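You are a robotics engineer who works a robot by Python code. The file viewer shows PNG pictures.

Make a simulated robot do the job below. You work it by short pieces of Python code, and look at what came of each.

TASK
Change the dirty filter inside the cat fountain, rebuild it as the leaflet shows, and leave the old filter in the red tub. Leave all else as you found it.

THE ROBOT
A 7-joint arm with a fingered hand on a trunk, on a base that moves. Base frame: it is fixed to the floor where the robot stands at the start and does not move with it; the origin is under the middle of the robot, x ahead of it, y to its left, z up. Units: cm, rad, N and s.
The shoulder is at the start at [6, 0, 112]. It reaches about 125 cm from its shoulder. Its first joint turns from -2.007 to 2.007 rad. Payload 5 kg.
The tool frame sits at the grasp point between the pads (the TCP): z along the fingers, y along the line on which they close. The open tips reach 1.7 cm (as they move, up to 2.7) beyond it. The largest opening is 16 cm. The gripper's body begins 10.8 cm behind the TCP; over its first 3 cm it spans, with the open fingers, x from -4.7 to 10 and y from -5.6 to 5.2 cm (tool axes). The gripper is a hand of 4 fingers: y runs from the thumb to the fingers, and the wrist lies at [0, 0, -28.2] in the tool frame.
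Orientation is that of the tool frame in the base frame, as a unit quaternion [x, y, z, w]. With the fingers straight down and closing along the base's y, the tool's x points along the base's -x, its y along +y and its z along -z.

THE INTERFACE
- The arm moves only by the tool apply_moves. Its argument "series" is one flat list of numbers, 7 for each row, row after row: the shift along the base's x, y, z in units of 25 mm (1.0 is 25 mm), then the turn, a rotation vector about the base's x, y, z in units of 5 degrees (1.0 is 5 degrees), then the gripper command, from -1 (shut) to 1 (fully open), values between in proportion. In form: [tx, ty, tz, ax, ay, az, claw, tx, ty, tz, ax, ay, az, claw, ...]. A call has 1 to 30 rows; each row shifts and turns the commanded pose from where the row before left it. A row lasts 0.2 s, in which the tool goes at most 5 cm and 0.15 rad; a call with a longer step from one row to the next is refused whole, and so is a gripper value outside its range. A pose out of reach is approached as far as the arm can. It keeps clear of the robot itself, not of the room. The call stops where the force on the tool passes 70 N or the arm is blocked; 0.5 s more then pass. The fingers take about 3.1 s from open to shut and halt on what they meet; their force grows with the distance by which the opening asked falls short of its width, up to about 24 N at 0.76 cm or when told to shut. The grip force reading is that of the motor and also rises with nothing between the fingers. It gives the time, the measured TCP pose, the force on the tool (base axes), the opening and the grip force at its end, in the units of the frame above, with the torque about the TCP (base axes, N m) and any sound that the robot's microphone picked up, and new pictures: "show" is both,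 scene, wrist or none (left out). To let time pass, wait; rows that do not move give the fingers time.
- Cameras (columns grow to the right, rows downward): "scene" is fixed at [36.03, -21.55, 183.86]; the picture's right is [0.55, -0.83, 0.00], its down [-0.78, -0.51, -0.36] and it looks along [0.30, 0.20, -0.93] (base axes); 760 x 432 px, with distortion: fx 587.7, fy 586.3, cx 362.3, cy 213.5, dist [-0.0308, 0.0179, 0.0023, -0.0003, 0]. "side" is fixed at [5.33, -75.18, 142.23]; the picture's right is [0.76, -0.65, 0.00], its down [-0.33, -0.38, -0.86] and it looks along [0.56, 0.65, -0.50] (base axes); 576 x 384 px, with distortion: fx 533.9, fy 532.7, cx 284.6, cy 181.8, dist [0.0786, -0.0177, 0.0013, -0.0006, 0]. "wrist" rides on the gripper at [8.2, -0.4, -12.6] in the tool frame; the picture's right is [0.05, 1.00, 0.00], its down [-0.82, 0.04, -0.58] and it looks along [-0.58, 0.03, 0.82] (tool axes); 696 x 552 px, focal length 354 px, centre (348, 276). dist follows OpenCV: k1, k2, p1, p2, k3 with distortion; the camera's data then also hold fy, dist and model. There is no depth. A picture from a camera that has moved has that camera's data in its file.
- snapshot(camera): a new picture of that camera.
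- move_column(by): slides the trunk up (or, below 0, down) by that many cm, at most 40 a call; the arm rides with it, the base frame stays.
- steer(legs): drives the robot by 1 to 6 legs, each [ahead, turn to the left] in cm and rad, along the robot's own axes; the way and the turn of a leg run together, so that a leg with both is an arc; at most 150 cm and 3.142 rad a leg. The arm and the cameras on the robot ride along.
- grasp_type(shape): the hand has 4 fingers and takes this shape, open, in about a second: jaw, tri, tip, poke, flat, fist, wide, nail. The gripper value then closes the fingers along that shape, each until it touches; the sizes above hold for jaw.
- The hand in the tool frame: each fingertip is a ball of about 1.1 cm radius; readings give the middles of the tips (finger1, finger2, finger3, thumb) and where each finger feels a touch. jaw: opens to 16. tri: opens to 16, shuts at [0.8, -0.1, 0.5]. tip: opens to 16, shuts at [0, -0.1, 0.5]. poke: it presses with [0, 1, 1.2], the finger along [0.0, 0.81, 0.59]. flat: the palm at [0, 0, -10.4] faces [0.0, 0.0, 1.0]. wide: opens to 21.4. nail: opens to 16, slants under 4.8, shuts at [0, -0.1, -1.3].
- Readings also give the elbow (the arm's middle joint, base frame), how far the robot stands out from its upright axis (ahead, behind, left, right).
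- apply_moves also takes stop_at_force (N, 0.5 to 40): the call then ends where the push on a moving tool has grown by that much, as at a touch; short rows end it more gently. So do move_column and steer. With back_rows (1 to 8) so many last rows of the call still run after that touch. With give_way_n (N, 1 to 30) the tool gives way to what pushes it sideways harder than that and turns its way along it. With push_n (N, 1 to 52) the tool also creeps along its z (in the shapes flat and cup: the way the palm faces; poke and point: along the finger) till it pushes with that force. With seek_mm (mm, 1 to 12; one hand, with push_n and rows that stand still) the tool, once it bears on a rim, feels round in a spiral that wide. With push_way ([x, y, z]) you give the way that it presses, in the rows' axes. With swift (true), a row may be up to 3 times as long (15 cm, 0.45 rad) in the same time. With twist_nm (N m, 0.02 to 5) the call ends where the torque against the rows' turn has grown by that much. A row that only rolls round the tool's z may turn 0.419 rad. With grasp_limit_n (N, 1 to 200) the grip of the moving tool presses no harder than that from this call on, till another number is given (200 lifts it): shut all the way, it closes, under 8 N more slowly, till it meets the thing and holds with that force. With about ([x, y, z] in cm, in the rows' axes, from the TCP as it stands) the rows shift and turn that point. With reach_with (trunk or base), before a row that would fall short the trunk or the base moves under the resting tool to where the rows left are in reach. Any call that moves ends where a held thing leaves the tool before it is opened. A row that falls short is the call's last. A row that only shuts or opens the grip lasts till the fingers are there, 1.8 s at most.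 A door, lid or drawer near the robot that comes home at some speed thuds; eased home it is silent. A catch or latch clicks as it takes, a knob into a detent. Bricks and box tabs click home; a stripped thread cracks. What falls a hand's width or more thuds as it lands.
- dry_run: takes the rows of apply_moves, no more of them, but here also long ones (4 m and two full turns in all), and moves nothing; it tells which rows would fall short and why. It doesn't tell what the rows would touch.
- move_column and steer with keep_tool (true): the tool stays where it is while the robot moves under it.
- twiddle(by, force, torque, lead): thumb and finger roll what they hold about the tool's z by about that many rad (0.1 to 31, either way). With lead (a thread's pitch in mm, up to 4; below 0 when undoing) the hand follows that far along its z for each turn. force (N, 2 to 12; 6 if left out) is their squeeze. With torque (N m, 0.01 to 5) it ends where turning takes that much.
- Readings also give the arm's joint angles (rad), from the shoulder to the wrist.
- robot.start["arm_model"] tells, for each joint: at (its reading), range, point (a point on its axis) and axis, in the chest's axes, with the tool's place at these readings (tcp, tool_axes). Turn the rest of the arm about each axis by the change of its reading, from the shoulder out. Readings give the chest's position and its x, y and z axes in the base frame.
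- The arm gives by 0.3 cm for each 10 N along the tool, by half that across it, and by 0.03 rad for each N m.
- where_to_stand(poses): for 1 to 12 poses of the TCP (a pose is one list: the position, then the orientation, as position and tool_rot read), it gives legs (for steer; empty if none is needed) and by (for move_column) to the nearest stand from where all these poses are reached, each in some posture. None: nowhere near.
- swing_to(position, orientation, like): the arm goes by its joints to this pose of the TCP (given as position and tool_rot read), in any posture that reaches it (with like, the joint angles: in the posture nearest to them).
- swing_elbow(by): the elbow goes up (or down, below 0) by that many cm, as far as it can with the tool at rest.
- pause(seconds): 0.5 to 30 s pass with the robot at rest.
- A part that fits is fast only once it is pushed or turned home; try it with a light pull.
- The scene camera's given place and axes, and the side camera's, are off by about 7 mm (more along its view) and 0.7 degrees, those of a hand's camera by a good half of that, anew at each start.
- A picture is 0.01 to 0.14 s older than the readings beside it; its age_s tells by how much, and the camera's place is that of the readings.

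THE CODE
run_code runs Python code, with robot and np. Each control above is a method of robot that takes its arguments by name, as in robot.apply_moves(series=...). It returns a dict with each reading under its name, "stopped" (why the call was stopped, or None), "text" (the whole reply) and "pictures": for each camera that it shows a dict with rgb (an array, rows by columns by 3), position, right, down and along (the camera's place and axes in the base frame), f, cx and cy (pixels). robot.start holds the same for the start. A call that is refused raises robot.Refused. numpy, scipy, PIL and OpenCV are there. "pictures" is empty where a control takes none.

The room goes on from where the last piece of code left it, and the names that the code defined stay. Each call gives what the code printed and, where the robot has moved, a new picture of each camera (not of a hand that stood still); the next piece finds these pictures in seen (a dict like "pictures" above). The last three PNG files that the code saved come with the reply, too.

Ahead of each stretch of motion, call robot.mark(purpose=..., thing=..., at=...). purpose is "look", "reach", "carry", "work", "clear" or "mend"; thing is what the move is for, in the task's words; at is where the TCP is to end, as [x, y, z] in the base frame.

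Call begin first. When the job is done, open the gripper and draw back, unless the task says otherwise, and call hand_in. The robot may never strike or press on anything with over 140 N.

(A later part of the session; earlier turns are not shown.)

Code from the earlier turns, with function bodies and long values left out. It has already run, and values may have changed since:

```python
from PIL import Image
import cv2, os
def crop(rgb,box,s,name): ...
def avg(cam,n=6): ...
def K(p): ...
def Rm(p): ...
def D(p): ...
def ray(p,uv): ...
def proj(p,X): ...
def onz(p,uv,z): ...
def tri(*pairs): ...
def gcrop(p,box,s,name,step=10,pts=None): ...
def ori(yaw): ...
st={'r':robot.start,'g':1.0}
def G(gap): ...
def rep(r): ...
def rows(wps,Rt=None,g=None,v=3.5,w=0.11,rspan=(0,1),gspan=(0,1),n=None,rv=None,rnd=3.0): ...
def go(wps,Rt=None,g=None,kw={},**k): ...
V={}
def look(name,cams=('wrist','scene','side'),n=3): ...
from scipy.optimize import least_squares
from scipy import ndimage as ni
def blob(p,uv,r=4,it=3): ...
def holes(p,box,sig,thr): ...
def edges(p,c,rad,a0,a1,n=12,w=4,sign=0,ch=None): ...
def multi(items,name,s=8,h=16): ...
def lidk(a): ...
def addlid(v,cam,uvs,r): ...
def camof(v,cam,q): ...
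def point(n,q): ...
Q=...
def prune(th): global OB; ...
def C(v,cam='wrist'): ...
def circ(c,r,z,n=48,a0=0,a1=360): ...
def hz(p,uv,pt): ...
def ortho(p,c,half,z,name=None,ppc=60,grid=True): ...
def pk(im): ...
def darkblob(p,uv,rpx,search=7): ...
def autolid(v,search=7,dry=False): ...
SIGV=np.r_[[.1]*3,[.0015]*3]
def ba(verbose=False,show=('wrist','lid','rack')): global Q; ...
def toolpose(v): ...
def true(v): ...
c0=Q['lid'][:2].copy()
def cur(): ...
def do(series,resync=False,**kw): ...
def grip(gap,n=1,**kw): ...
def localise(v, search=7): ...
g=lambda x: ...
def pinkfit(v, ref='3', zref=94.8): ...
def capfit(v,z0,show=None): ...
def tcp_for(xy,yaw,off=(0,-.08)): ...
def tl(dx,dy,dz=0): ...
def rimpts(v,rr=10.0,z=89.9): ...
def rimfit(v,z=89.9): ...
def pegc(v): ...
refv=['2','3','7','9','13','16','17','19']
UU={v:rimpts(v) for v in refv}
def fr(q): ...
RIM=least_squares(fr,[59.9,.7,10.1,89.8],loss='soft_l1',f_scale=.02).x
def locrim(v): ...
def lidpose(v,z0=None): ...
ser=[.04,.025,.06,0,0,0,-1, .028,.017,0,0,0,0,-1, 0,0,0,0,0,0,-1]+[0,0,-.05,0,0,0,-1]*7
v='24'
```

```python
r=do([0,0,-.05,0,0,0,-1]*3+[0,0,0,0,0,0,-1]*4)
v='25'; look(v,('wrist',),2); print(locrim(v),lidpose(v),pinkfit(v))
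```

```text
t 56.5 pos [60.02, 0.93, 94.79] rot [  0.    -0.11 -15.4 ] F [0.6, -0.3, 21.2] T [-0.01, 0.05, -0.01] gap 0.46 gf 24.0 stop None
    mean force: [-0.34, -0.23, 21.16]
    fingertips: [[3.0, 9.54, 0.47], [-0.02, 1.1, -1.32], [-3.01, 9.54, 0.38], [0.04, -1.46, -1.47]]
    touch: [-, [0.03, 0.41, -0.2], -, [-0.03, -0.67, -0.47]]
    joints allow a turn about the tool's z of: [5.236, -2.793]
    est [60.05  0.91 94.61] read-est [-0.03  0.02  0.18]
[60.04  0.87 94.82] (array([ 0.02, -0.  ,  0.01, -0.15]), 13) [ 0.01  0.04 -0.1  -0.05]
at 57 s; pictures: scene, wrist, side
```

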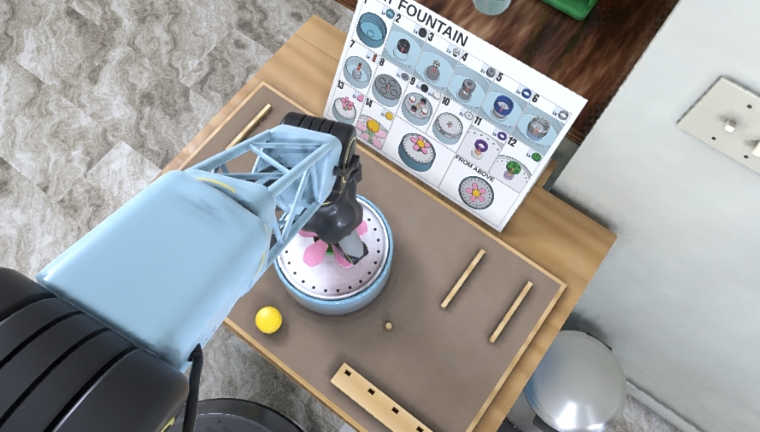

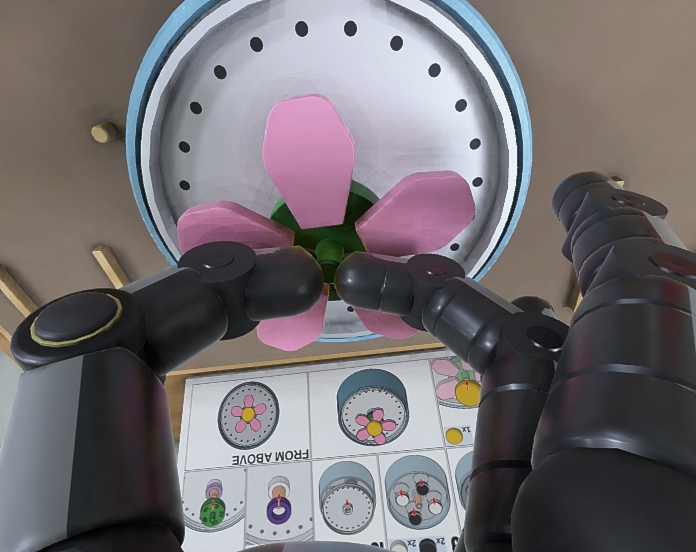

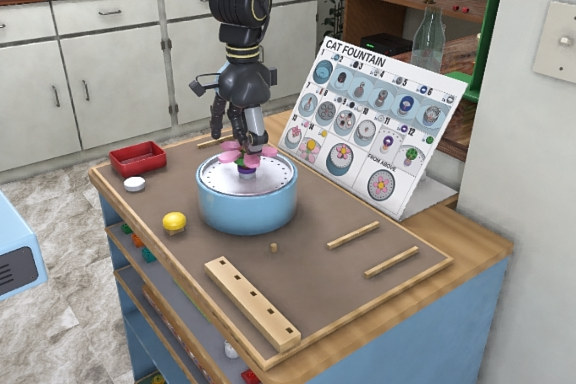

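```python
robot.mark(purpose='work',thing='green hub with its petals',at=[60.04,0.85,95.35])
r=do([0,0,.11,0,0,0,-1]*4+[0,0,0,0,0,0,-1]*5,resync=True)
v='26'; look(v,('wrist','side'),2); print(locrim(v),lidpose(v),pinkfit(v))
```

```text
t 58.4 pos [59.95, 0.86, 95.12] rot [  0.11   0.11 -15.51] F [0.6, 0.3, -1.2] T [-0.02, 0.01, 0.0] gap 0.23 gf 24.1 stop None
    mean force: [0.06, 0.0, -0.69]
    fingertips: [[3.0, 9.54, 0.47], [0.02, 1.05, -1.2], [-3.01, 9.54, 0.38], [0.01, -1.43, -1.3]]
    touch: [-, [0.0, 0.42, -0.22], -, [0.02, -0.73, -0.42]]
    joints allow a turn about the tool's z of: [5.236, -2.793]
    est [59.95  0.86 95.12] read-est [0. 0. 0.]
[59.99  0.87 95.12] (array([ 0.02, -0.01,  0.01, -0.17]), 13) [-0.02  0.01  0.03 -0.02]
at 58 s; pictures: scene, wrist, side
```

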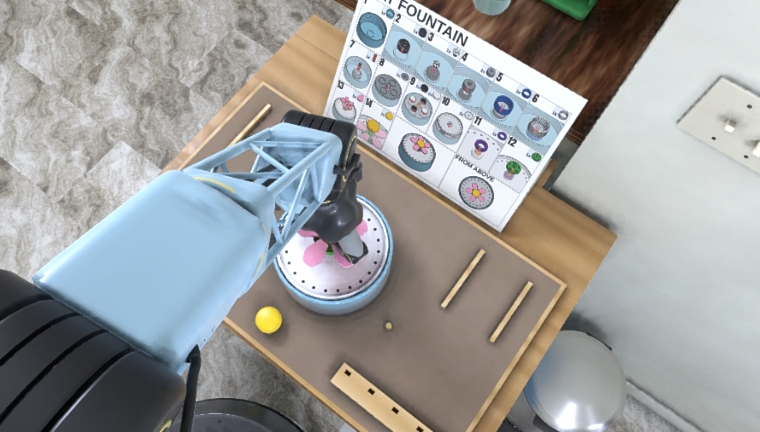

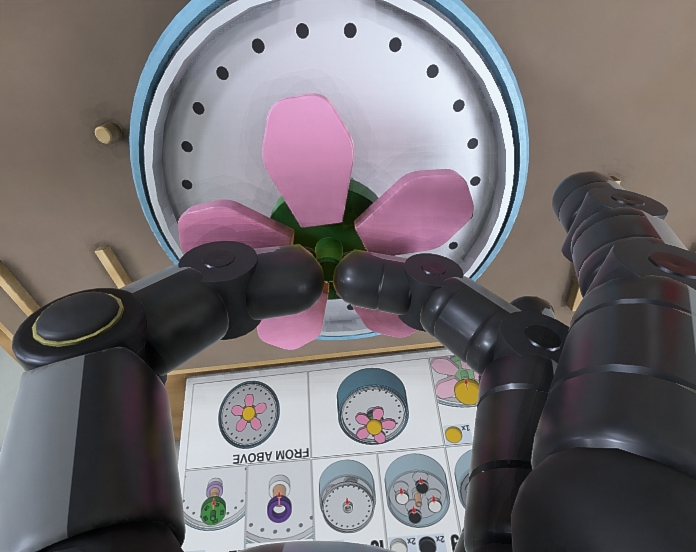

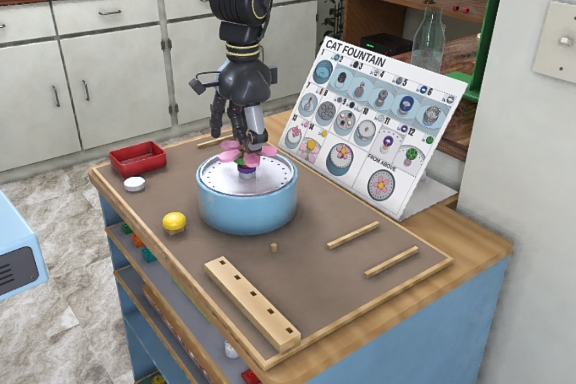

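```python
r=do([0.01,0,.05,0,0,0,-1]*2+[0,0,0,0,0,0,-1]*5,resync=True)
v='27'; look(v,('wrist','side'),2); print(locrim(v),lidpose(v),pinkfit(v))
a=V['3']['side']['rgb'];b=V[v]['side']['rgb']
gcrop(np.hstack([a[140:200,215:280],b[140:200,215:280]]),(0,0,130,60),13,'b.png',0)
```

```text
t 59.9 pos [60.08, 0.92, 95.29] rot [  0.11   0.11 -15.51] F [0.3, 0.0, -0.1] T [0.03, -0.01, 0.0] gap 0.23 gf 24.0 stop None
    mean force: [-0.02, -0.02, -0.84]
    fingertips: [[3.0, 9.54, 0.47], [0.02, 1.05, -1.2], [-3.01, 9.54, 0.38], [0.01, -1.43, -1.3]]
    touch: [-, [-0.12, 0.35, -0.2], -, [0.03, -0.73, -0.32]]
    joints allow a turn about the tool's z of: [5.236, -2.793]
    est [60.08  0.92 95.29] read-est [0. 0. 0.]
[60.01  0.88 95.3 ] (array([ 0.01, -0.01,  0.  , -0.12]), 13) [-0.02  0.03  0.24  0.09]
at 60 s; pictures: scene, wrist, side, b.png
```

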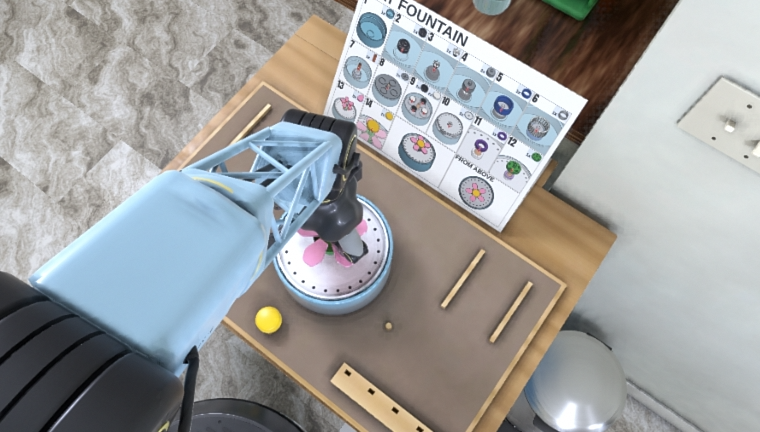

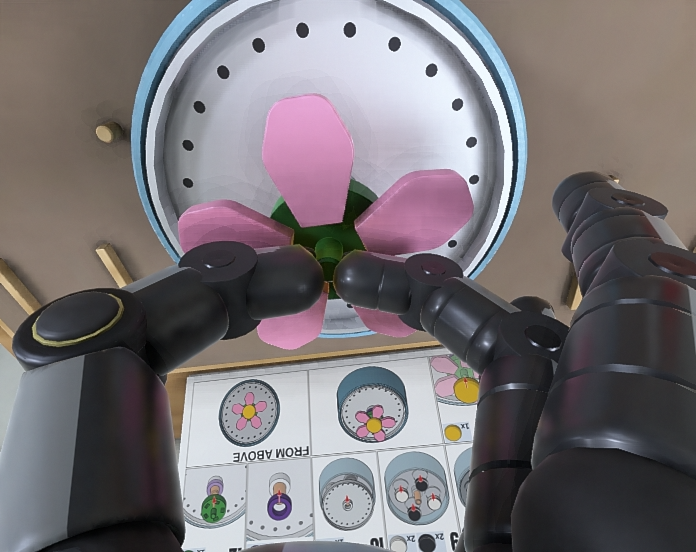

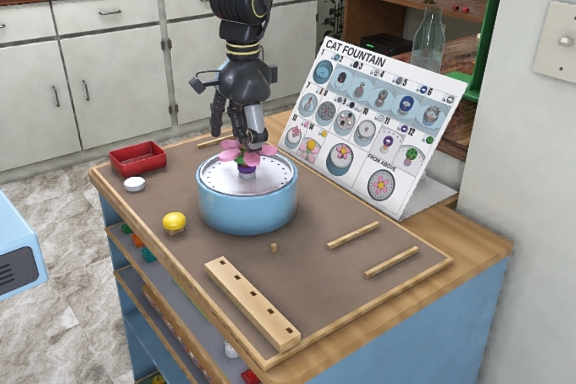

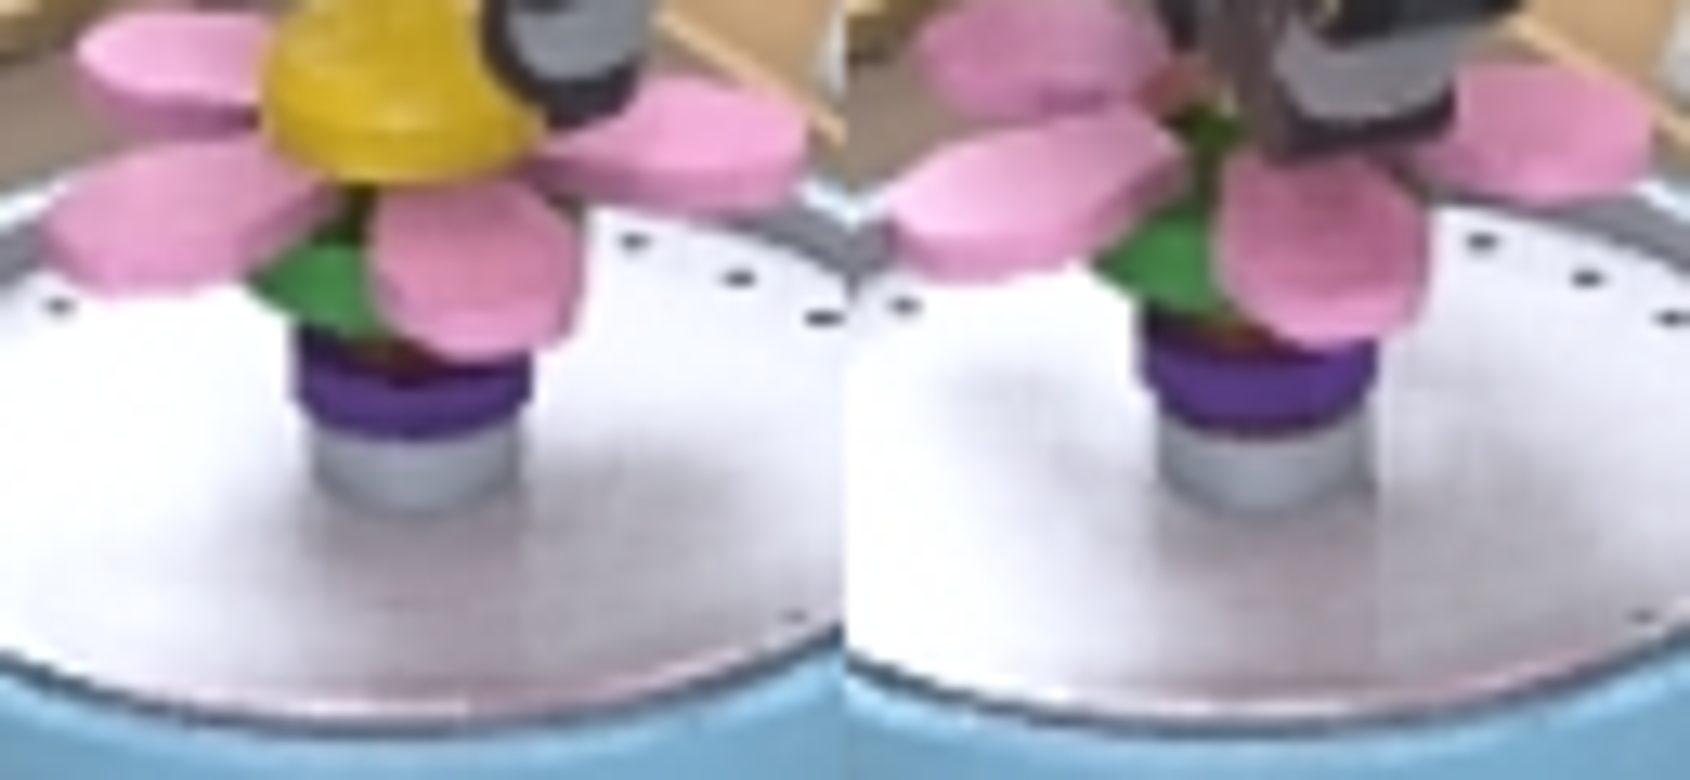

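```python
def pinkimg(I): I=I.astype(float); return np.clip((np.minimum(I[...,0],I[...,2]*1.25)-I[...,1])/(I[...,0]+20)*6,0,1)
def petalfit(v,ref,zref=94.85,ppc=40):
    g=pinkfit(v,ref,zref); A=ortho(C(ref),c0,7,zref,None,ppc); n=A.shape[0]
    B=ortho(C(v),c0+g[:2],7,zref+g[2],None,ppc); B=cv2.warpAffine(B,cv2.getRotationMatrix2D((n/2-.5,n/2-.5),-g[3],1),(n,n),flags=cv2.INTER_CUBIC)
    yy,xx=np.mgrid[:n,:n]; X_=-(yy-n/2+.5)/ppc; Y_=-(xx-n/2+.5)/ppc
    bad=lambda I:((I.max(2)<80)&(np.hypot(X_,Y_)>3.2))|((I[...,1].astype(int)-I[...,2])>50)
    dark=ni.binary_dilation(bad(A)|bad(B),iterations=8); A_=ni.gaussian_filter(pinkimg(A),1.5); B_=ni.gaussian_filter(pinkimg(B),1.5); out=[]
    for k in range(5):
        a=np.radians(175.7+72*k); rr=X_*np.cos(a)+Y_*np.sin(a); tt=-X_*np.sin(a)+Y_*np.cos(a); m=(rr>2.9)&(rr<6.6)&(np.abs(tt)<np.minimum(2.0,rr*.62))&~dark
        def f(q):
            r2=rr[m]+q[0]; t2=tt[m]+q[1]+np.radians(q[2])*(rr[m]-2); x=r2*np.cos(a)-t2*np.sin(a); y=r2*np.sin(a)+t2*np.cos(a)
            return ni.map_coordinates(B_,[-x*ppc+n/2-.5,-y*ppc+n/2-.5],order=1)-A_[m]
        s=least_squares(lambda q:f(q-10),np.full(3,10.),diff_step=[.002,.002,.03],loss='soft_l1',f_scale=.15); out.append(np.r_[(175.7+72*k)%360,s.x-10])
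    print(v,ref,g); print(np.array(out))
    return A,B
A,B=petalfit('7','3'); A2,B2=petalfit('13','3'); petalfit('4','3'); petalfit('8','4');petalfit('5','4');
gg=lambda x:x[...,1]
Image.fromarray(np.hstack([np.stack([gg(A),gg(B),gg(B)],-1),np.stack([gg(A2),gg(B2),gg(B2)],-1)])).resize((1680,840),Image.BICUBIC).save('a.png')
```

```text
7 3 [ 0.04  0.04 -0.01 -0.71]
[[175.7   -0.     0.    -0.14]
 [247.7   -0.    -0.01   0.05]
 [319.7    0.01   0.01  -0.21]
 [ 31.7   -0.01  -0.02   0.73]
 [103.7   -0.02   0.01   0.04]]
13 3 [-0.    0.04  0.08 -3.63]
[[175.7    0.01  -0.01   0.09]
 [247.7    0.02   0.05  -0.97]
 [319.7   -0.08  -0.09   1.14]
 [ 31.7   -0.05  -0.16   2.61]
 [103.7   -0.02  -0.02   0.21]]
4 3 [ 0.02  0.03 -0.04  0.05]
[[175.7    0.    -0.01   0.1 ]
 [247.7    0.02  -0.02   0.71]
 [319.7    0.09   0.07  -1.9 ]
 [ 31.7   -0.01  -0.    -0.35]
 [103.7    0.03   0.04  -1.05]]
8 4 [-0.01  0.04 -0.   -0.64]
[[175.7   -0.    -0.     0.14]
 [247.7   -0.02  -0.03   0.  ]
 [319.7   -0.04   0.05  -1.62]
 [ 31.7   -0.05  -0.06   1.56]
 [103.7   -0.03   0.04  -0.68]]
5 4 [ 0.   -0.1  -0.   -0.53]
[[175.7    0.     0.02  -0.23]
 [247.7   -0.01   0.    -0.52]
 [319.7   -0.03   0.01   0.01]
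 [ 31.7    0.03  -0.03   0.59]
 [103.7   -0.     0.01  -0.31]]
at 60 s; pictures: a.png
```

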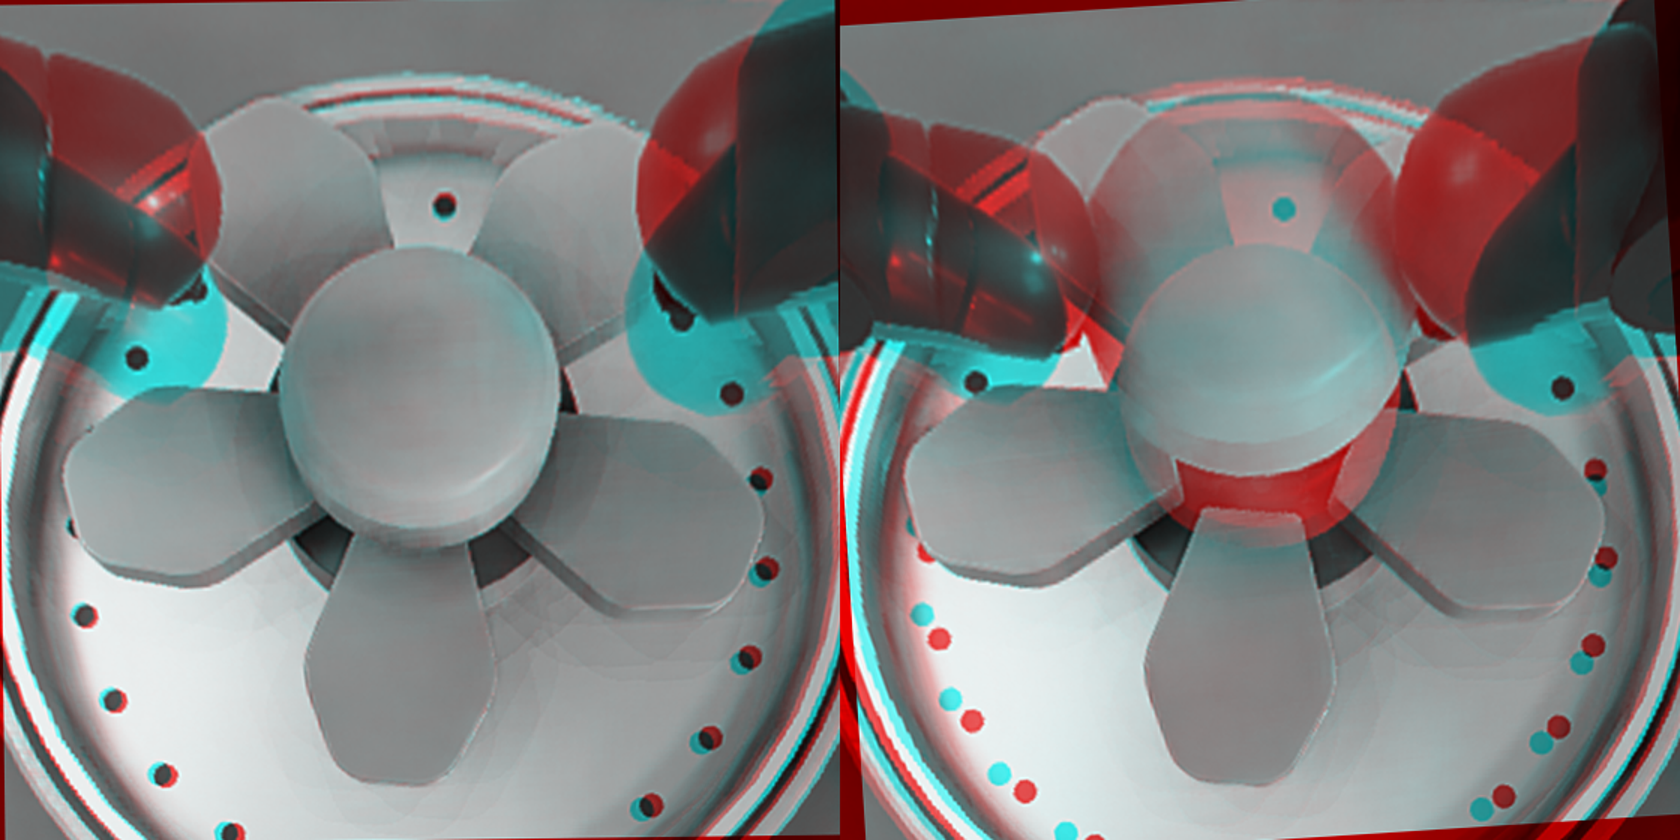

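```python
im=Image.fromarray(V['2']['wrist']['rgb']).crop((185,470,490,552)).rotate(180); im.resize((im.width*6,im.height*6),Image.BICUBIC).save('a.png')
im=Image.fromarray(V['9']['wrist']['rgb']).crop((160,440,500,552)).rotate(180); im.resize((im.width*5,im.height*5),Image.BICUBIC).save('b.png')
im=Image.fromarray(V['1']['wrist']['rgb']).crop((345,400,490,545)).rotate(180); im.resize((im.width*8,im.height*8),Image.BICUBIC).save('c.png')
```

```text
at 60 s; pictures: a.png, b.png, c.png
```

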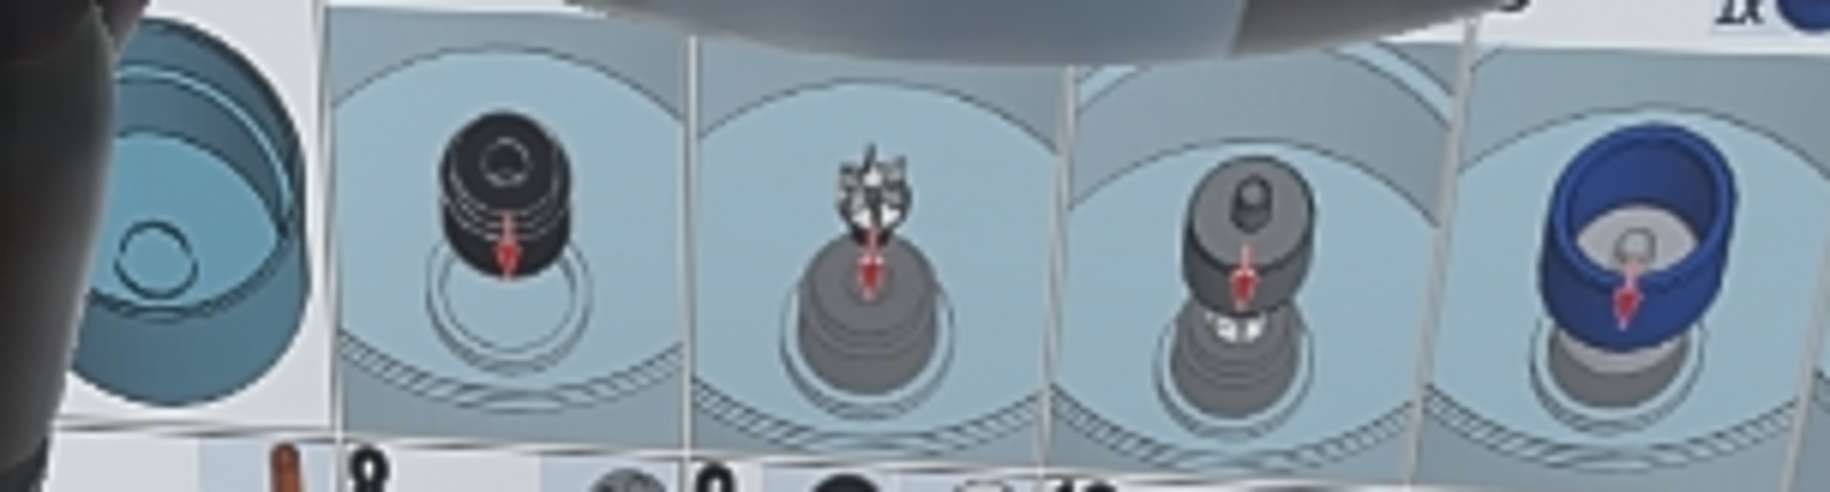

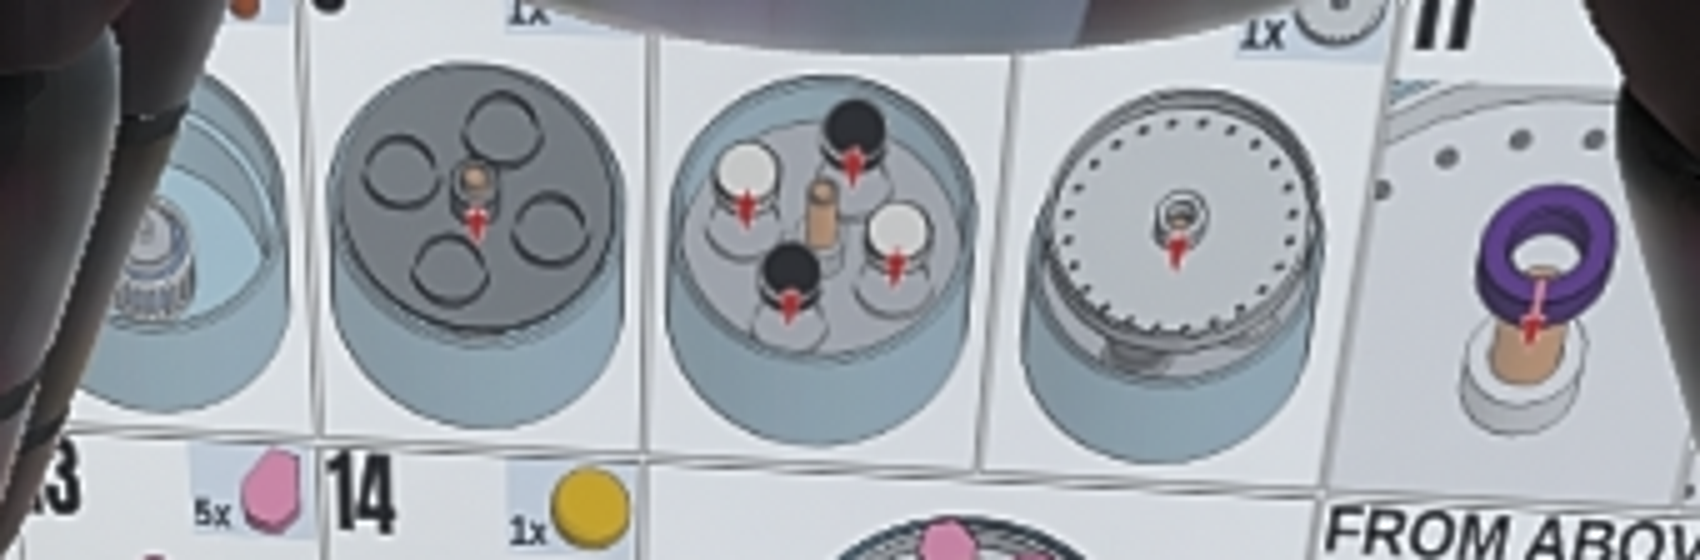

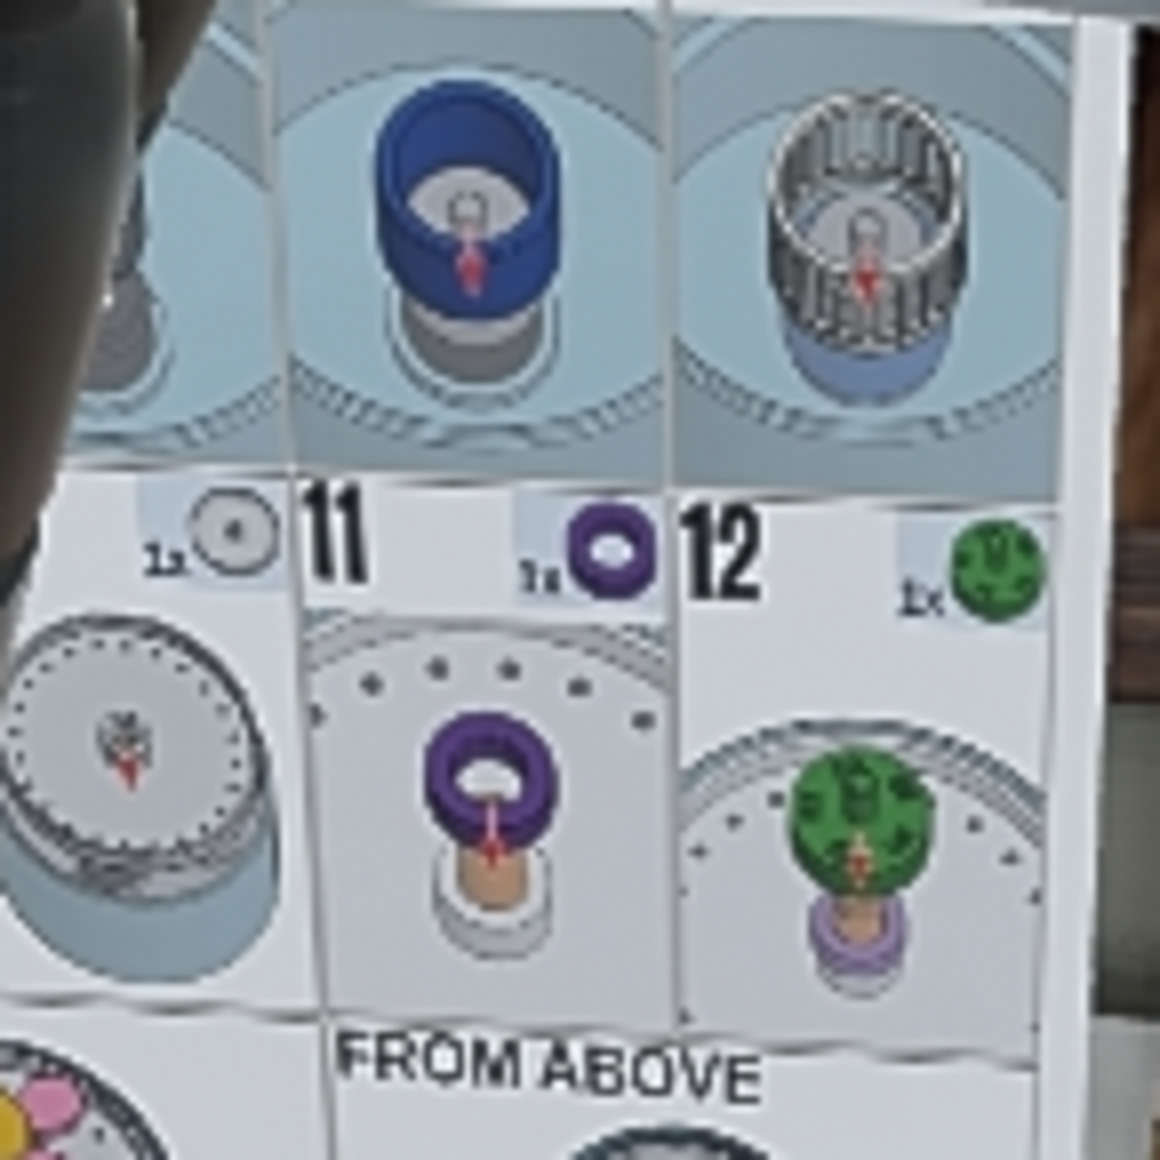

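```python
st['p']=true('27'); HOLD=st['p'].copy()
robot.mark(purpose='work',thing='green hub with its petals',at=[60.2,1.6,95.2])
ey=tl(0,1,0); print(ey)
ser=[0,0,-.06,0,0,0,-1]+(list(ey*.1/2.5)+[0,0,0,-1])*6+[0,0,0,0,0,0,-1]*3
r=do(ser,stop_at_force=3,resync=True)
v='28'; look(v,('wrist','side'),2); print(locrim(v),lidpose(v),pinkfit(v))
a=V['3']['side']['rgb'];b=V[v]['side']['rgb']
gcrop(np.hstack([a[140:200,215:280],b[140:200,215:280]]),(0,0,130,60),13,'b.png',0)
```

```text
[0.27 0.96 0.  ]
t 62.1 pos [60.23, 1.38, 95.2] rot [  0.     0.11 -15.51] F [-0.4, -1.2, 0.0] T [-0.05, 0.02, 0.01] gap 0.18 gf 23.9 stop None
    mean force: [-0.29, -0.99, -0.26]
    fingertips: [[3.0, 9.54, 0.47], [0.03, 1.05, -1.12], [-3.01, 9.54, 0.38], [0.01, -1.43, -1.3]]
    touch: [-, [-0.07, 0.4, -0.15], -, [0.05, -0.65, -0.28]]
    joints allow a turn about the tool's z of: [5.236, -2.793]
    est [60.23  1.38 95.2 ] read-est [0. 0. 0.]
[60.18  1.4  95.17] (array([ 0.06,  0.2 , -0.  , -0.02]), 14) [ 0.19  0.5  -0.1   0.27]
at 62 s; pictures: scene, wrist, side, b.png
```

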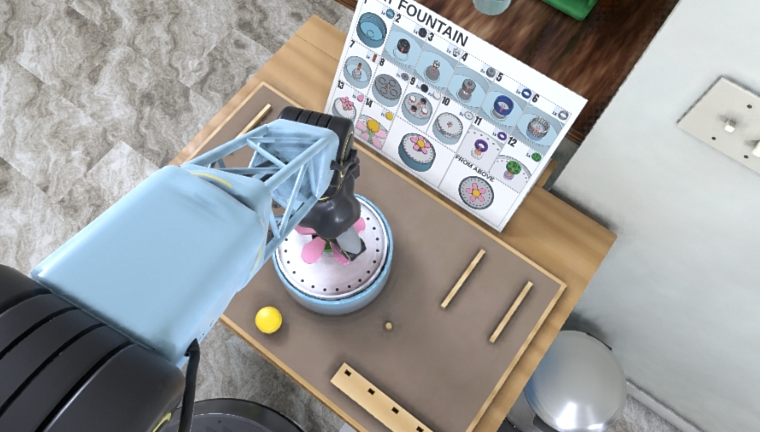

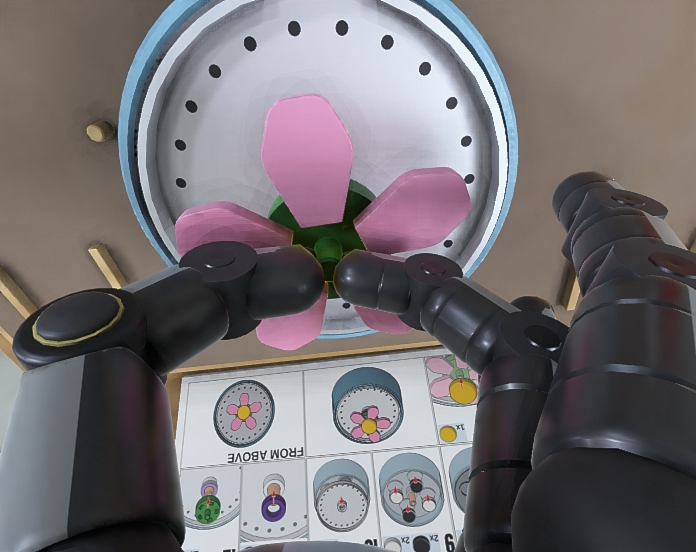

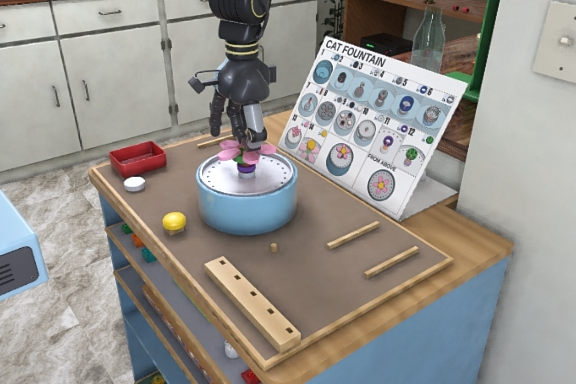

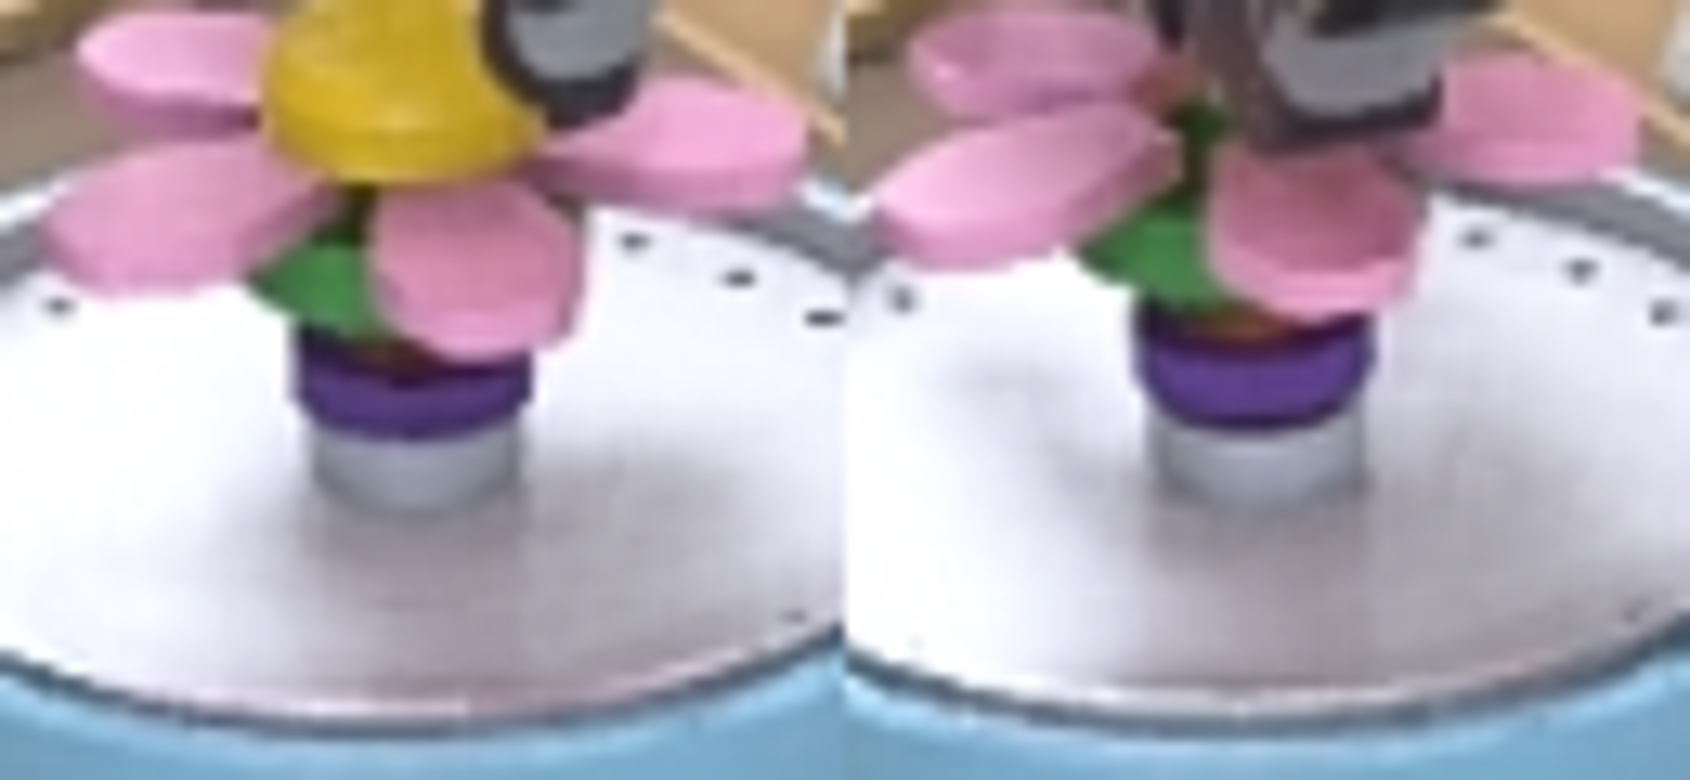

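```python
ser=(list(ey*.09/2.5)+[0,0,0,-1])*5+[0,0,0,0,0,0,-1]*3
r=do(ser,stop_at_force=2.5,resync=True)
v='29'; look(v,('wrist','side'),2); print(locrim(v),lidpose(v),pinkfit(v))
a=V['3']['side']['rgb'];b=V[v]['side']['rgb']
gcrop(np.hstack([a[140:240,190:305],b[140:240,190:305]]),(0,0,230,100),8,'b.png',0)
```

```text
t 63.4 pos [60.2, 1.5, 95.2] rot [  0.     0.11 -15.51] F [-0.2, -1.7, -2.8] T [-0.05, 0.01, -0.02] gap 0.17 gf 24.2 stop stopped in row 4: the force on the tool changed by as much as was asked; the commanded pose now lies on the row's line, as far along as the tool got
    fingertips: [[3.0, 9.54, 0.47], [0.03, 1.05, -1.12], [-3.01, 9.54, 0.38], [0.01, -1.43, -1.3]]
    touch: [-, [0.04, 0.41, -0.31], -, [0.02, -0.65, -0.33]]
    joints allow a turn about the tool's z of: [5.236, -2.793]
    stopped in row 4: the force on the tool changed by as much as was asked; the commanded pose now lies on the row's line, as far along as the tool got
    est [60.2  1.5 95.2] read-est [0. 0. 0.]
[60.21  1.53 95.23] (array([ 0.08,  0.27, -0.  ,  0.08]), 14) [ 0.22  0.61 -0.11  0.3 ]
at 63 s; pictures: scene, wrist, side, b.png
```

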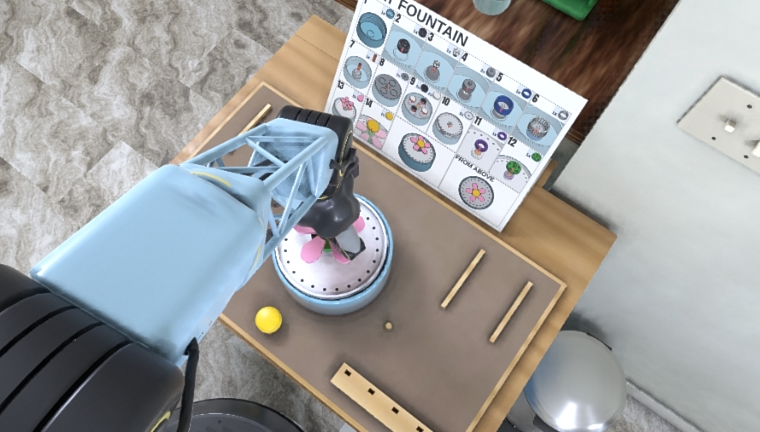

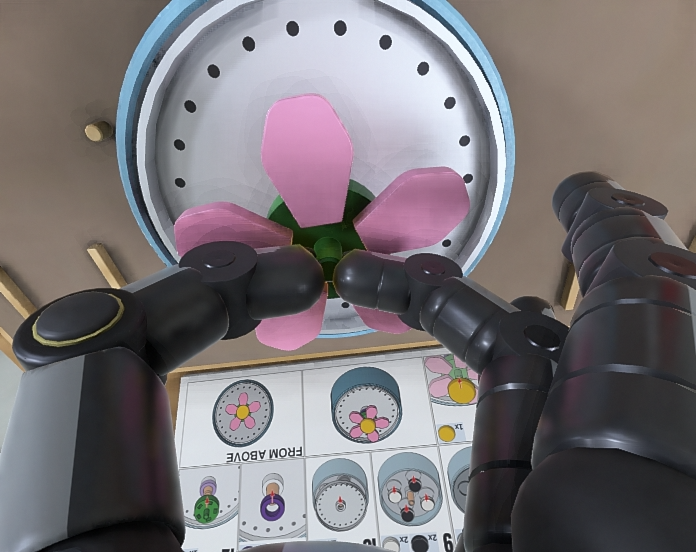

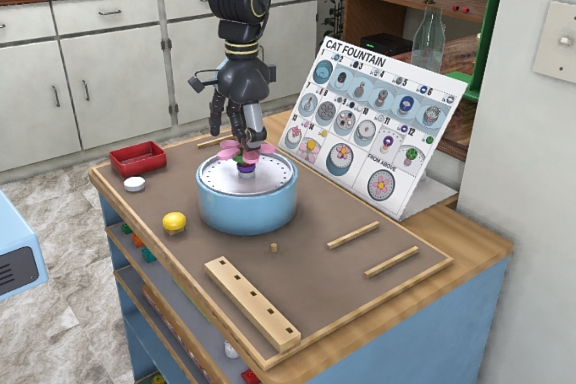

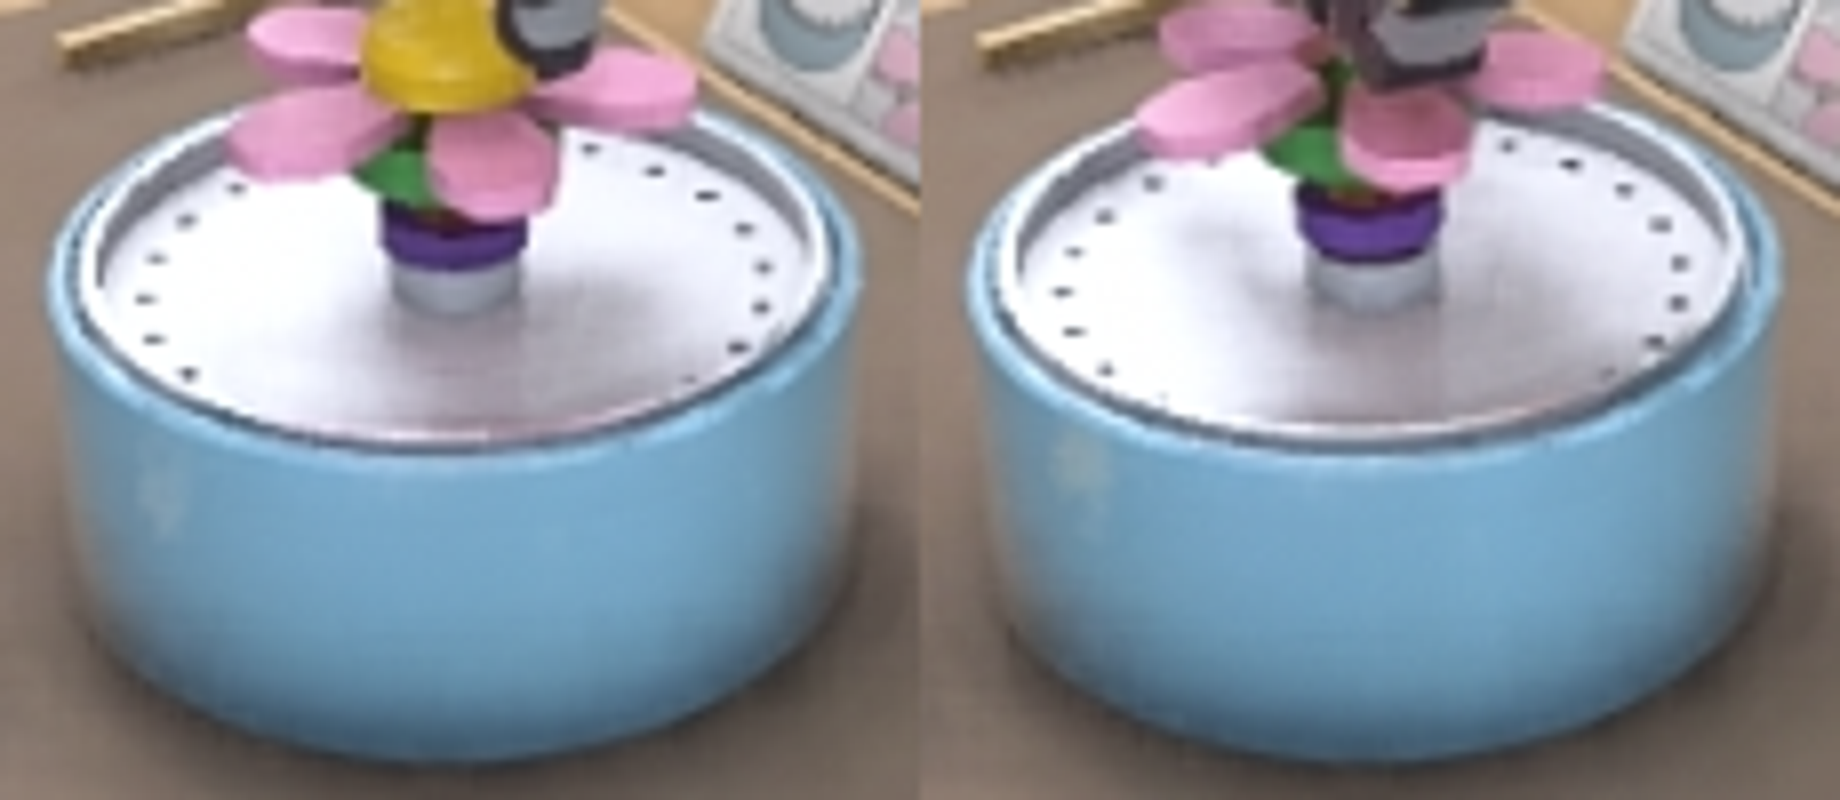

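```python
ser=(list(ey*.04/2.5+[0,0,.1/2.5])+[0,0,0,-1])*4+[0,0,0,0,0,0,-1]*4
r=do(ser,stop_at_force=7,resync=True)
v='30'; look(v,('wrist','side'),2); print(locrim(v),lidpose(v),pinkfit(v))
a=V['3']['side']['rgb'];b=V[v]['side']['rgb']
gcrop(np.hstack([a[140:240,190:305],b[140:240,190:305]]),(0,0,230,100),8,'b.png',0)
```

```text
t 65.2 pos [60.34, 1.65, 95.53] rot [  0.     0.11 -15.51] F [-0.1, -1.2, -0.8] T [-0.02, 0.01, -0.02] gap 0.14 gf 23.7 stop None
    mean force: [-0.82, -1.75, -0.96]
    fingertips: [[3.0, 9.54, 0.47], [0.03, 1.05, -1.12], [-3.01, 9.54, 0.38], [0.01, -1.43, -1.3]]
    touch: [-, [-0.03, 0.36, -0.2], -, [-0.02, -0.75, -0.28]]
    joints allow a turn about the tool's z of: [5.236, -2.793]
    heard: pop
    est [60.34  1.65 95.53] read-est [0. 0. 0.]
[60.33  1.7  95.58] (array([0.09, 0.26, 0.01, 0.01]), 11) [ 0.37  0.76 -0.1   0.02]
at 65 s; pictures: scene, wrist, side, b.png
```

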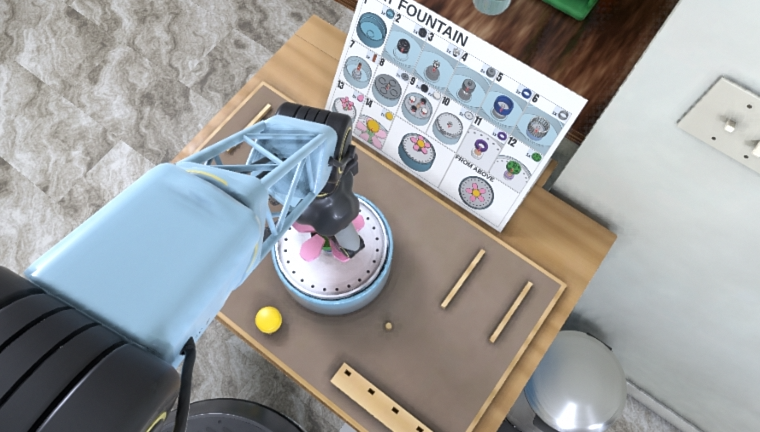

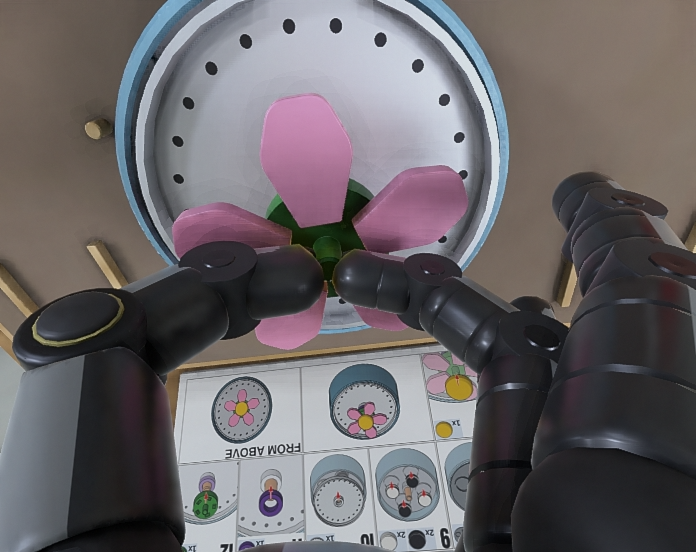

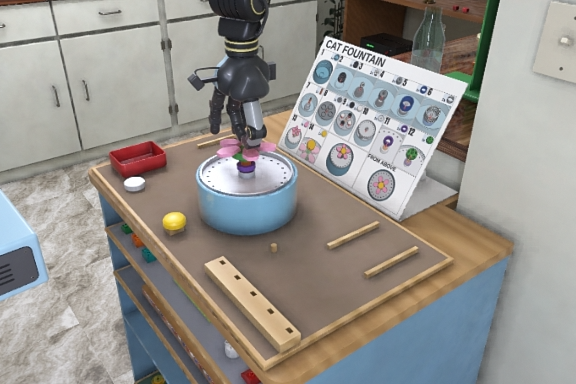

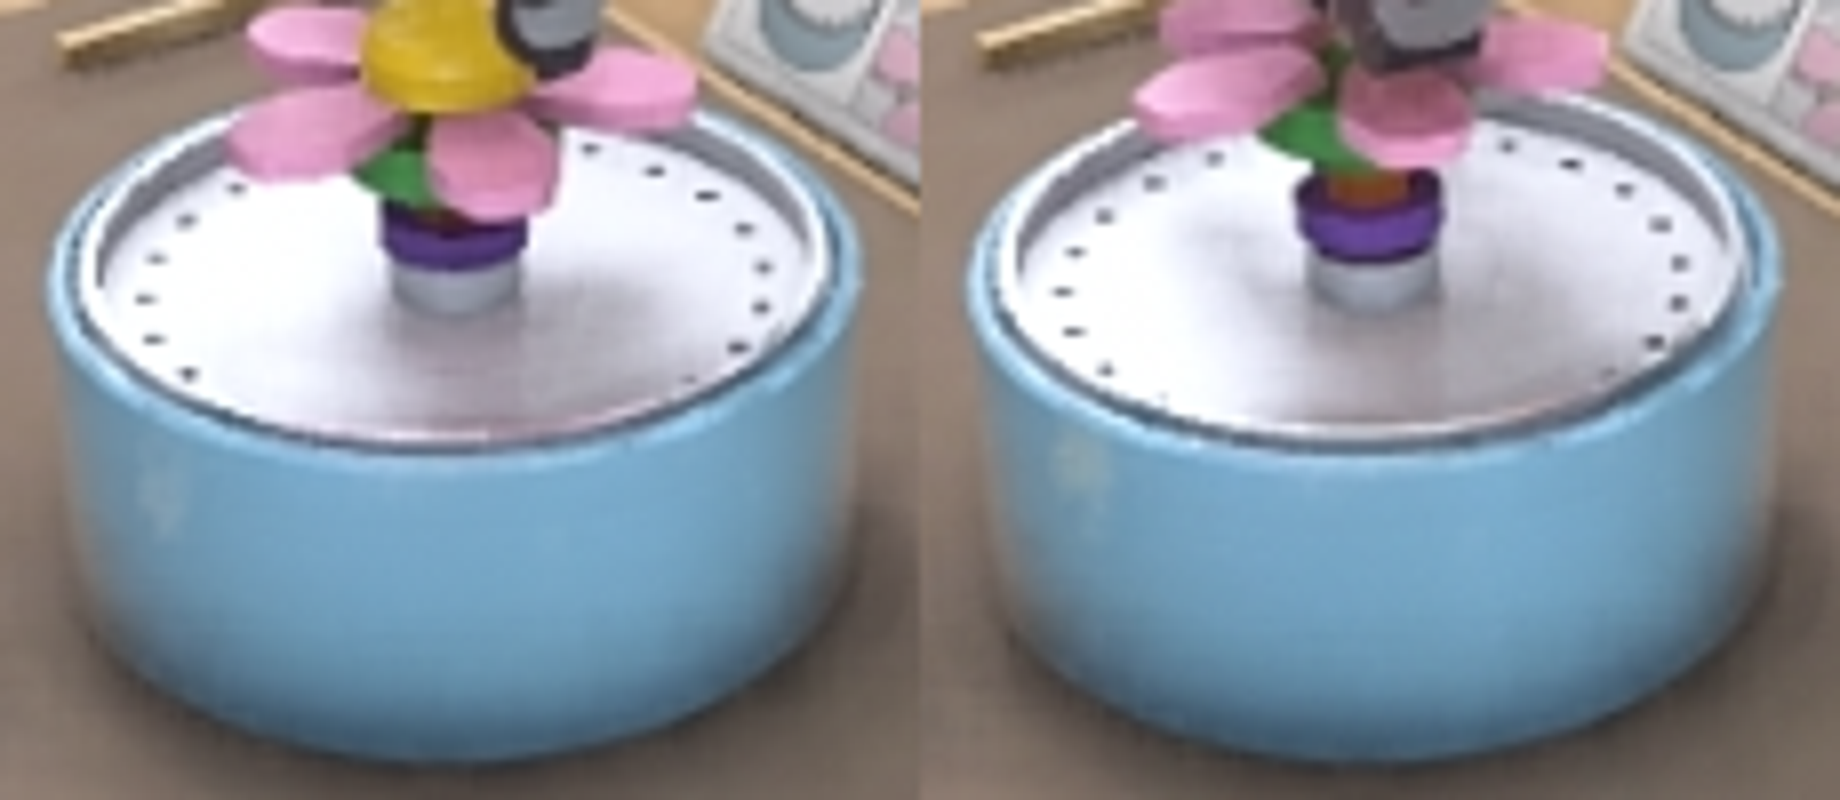

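```python
st['p']=true('30')
robot.mark(purpose='carry',thing='green hub with its petals',at=[51.6,-26.9,83.7])
go([[60.03,0.83,95.55],[60.03,0.85,98.3]],n=9,rnd=.25,kw=dict(stop_at_force=4))
v='31'; look(v); print(locrim(v),lidpose(v))
gcrop(V[v]['side'],(190,105,305,205),10,'b.png',10)
gcrop(V[v]['wrist'],(240,190,420,340),8,'a.png',20)
```

```text
t 67.3 pos [60.08, 0.96, 98.16] rot [  0.11   0.   -15.51] F [-0.1, 0.6, -1.3] T [0.01, 0.07, 0.0] gap 0.11 gf 24.4 stop None
    fingertips: [[3.0, 9.54, 0.47], [0.03, 1.05, -1.12], [-3.01, 9.54, 0.38], [0.01, -1.43, -1.3]]
    touch: [-, [0.03, 0.37, -0.21], -, [-0.01, -0.81, -0.28]]
    joints allow a turn about the tool's z of: [5.236, -2.793]
    est [60.03  0.85 98.3 ] read-est [ 0.05  0.11 -0.14]
[60.01  0.92 98.11] (array([-0.  ,  0.07, -0.01,  0.47]), 13)
at 67 s; pictures: scene, wrist, side, b.png, a.png
```

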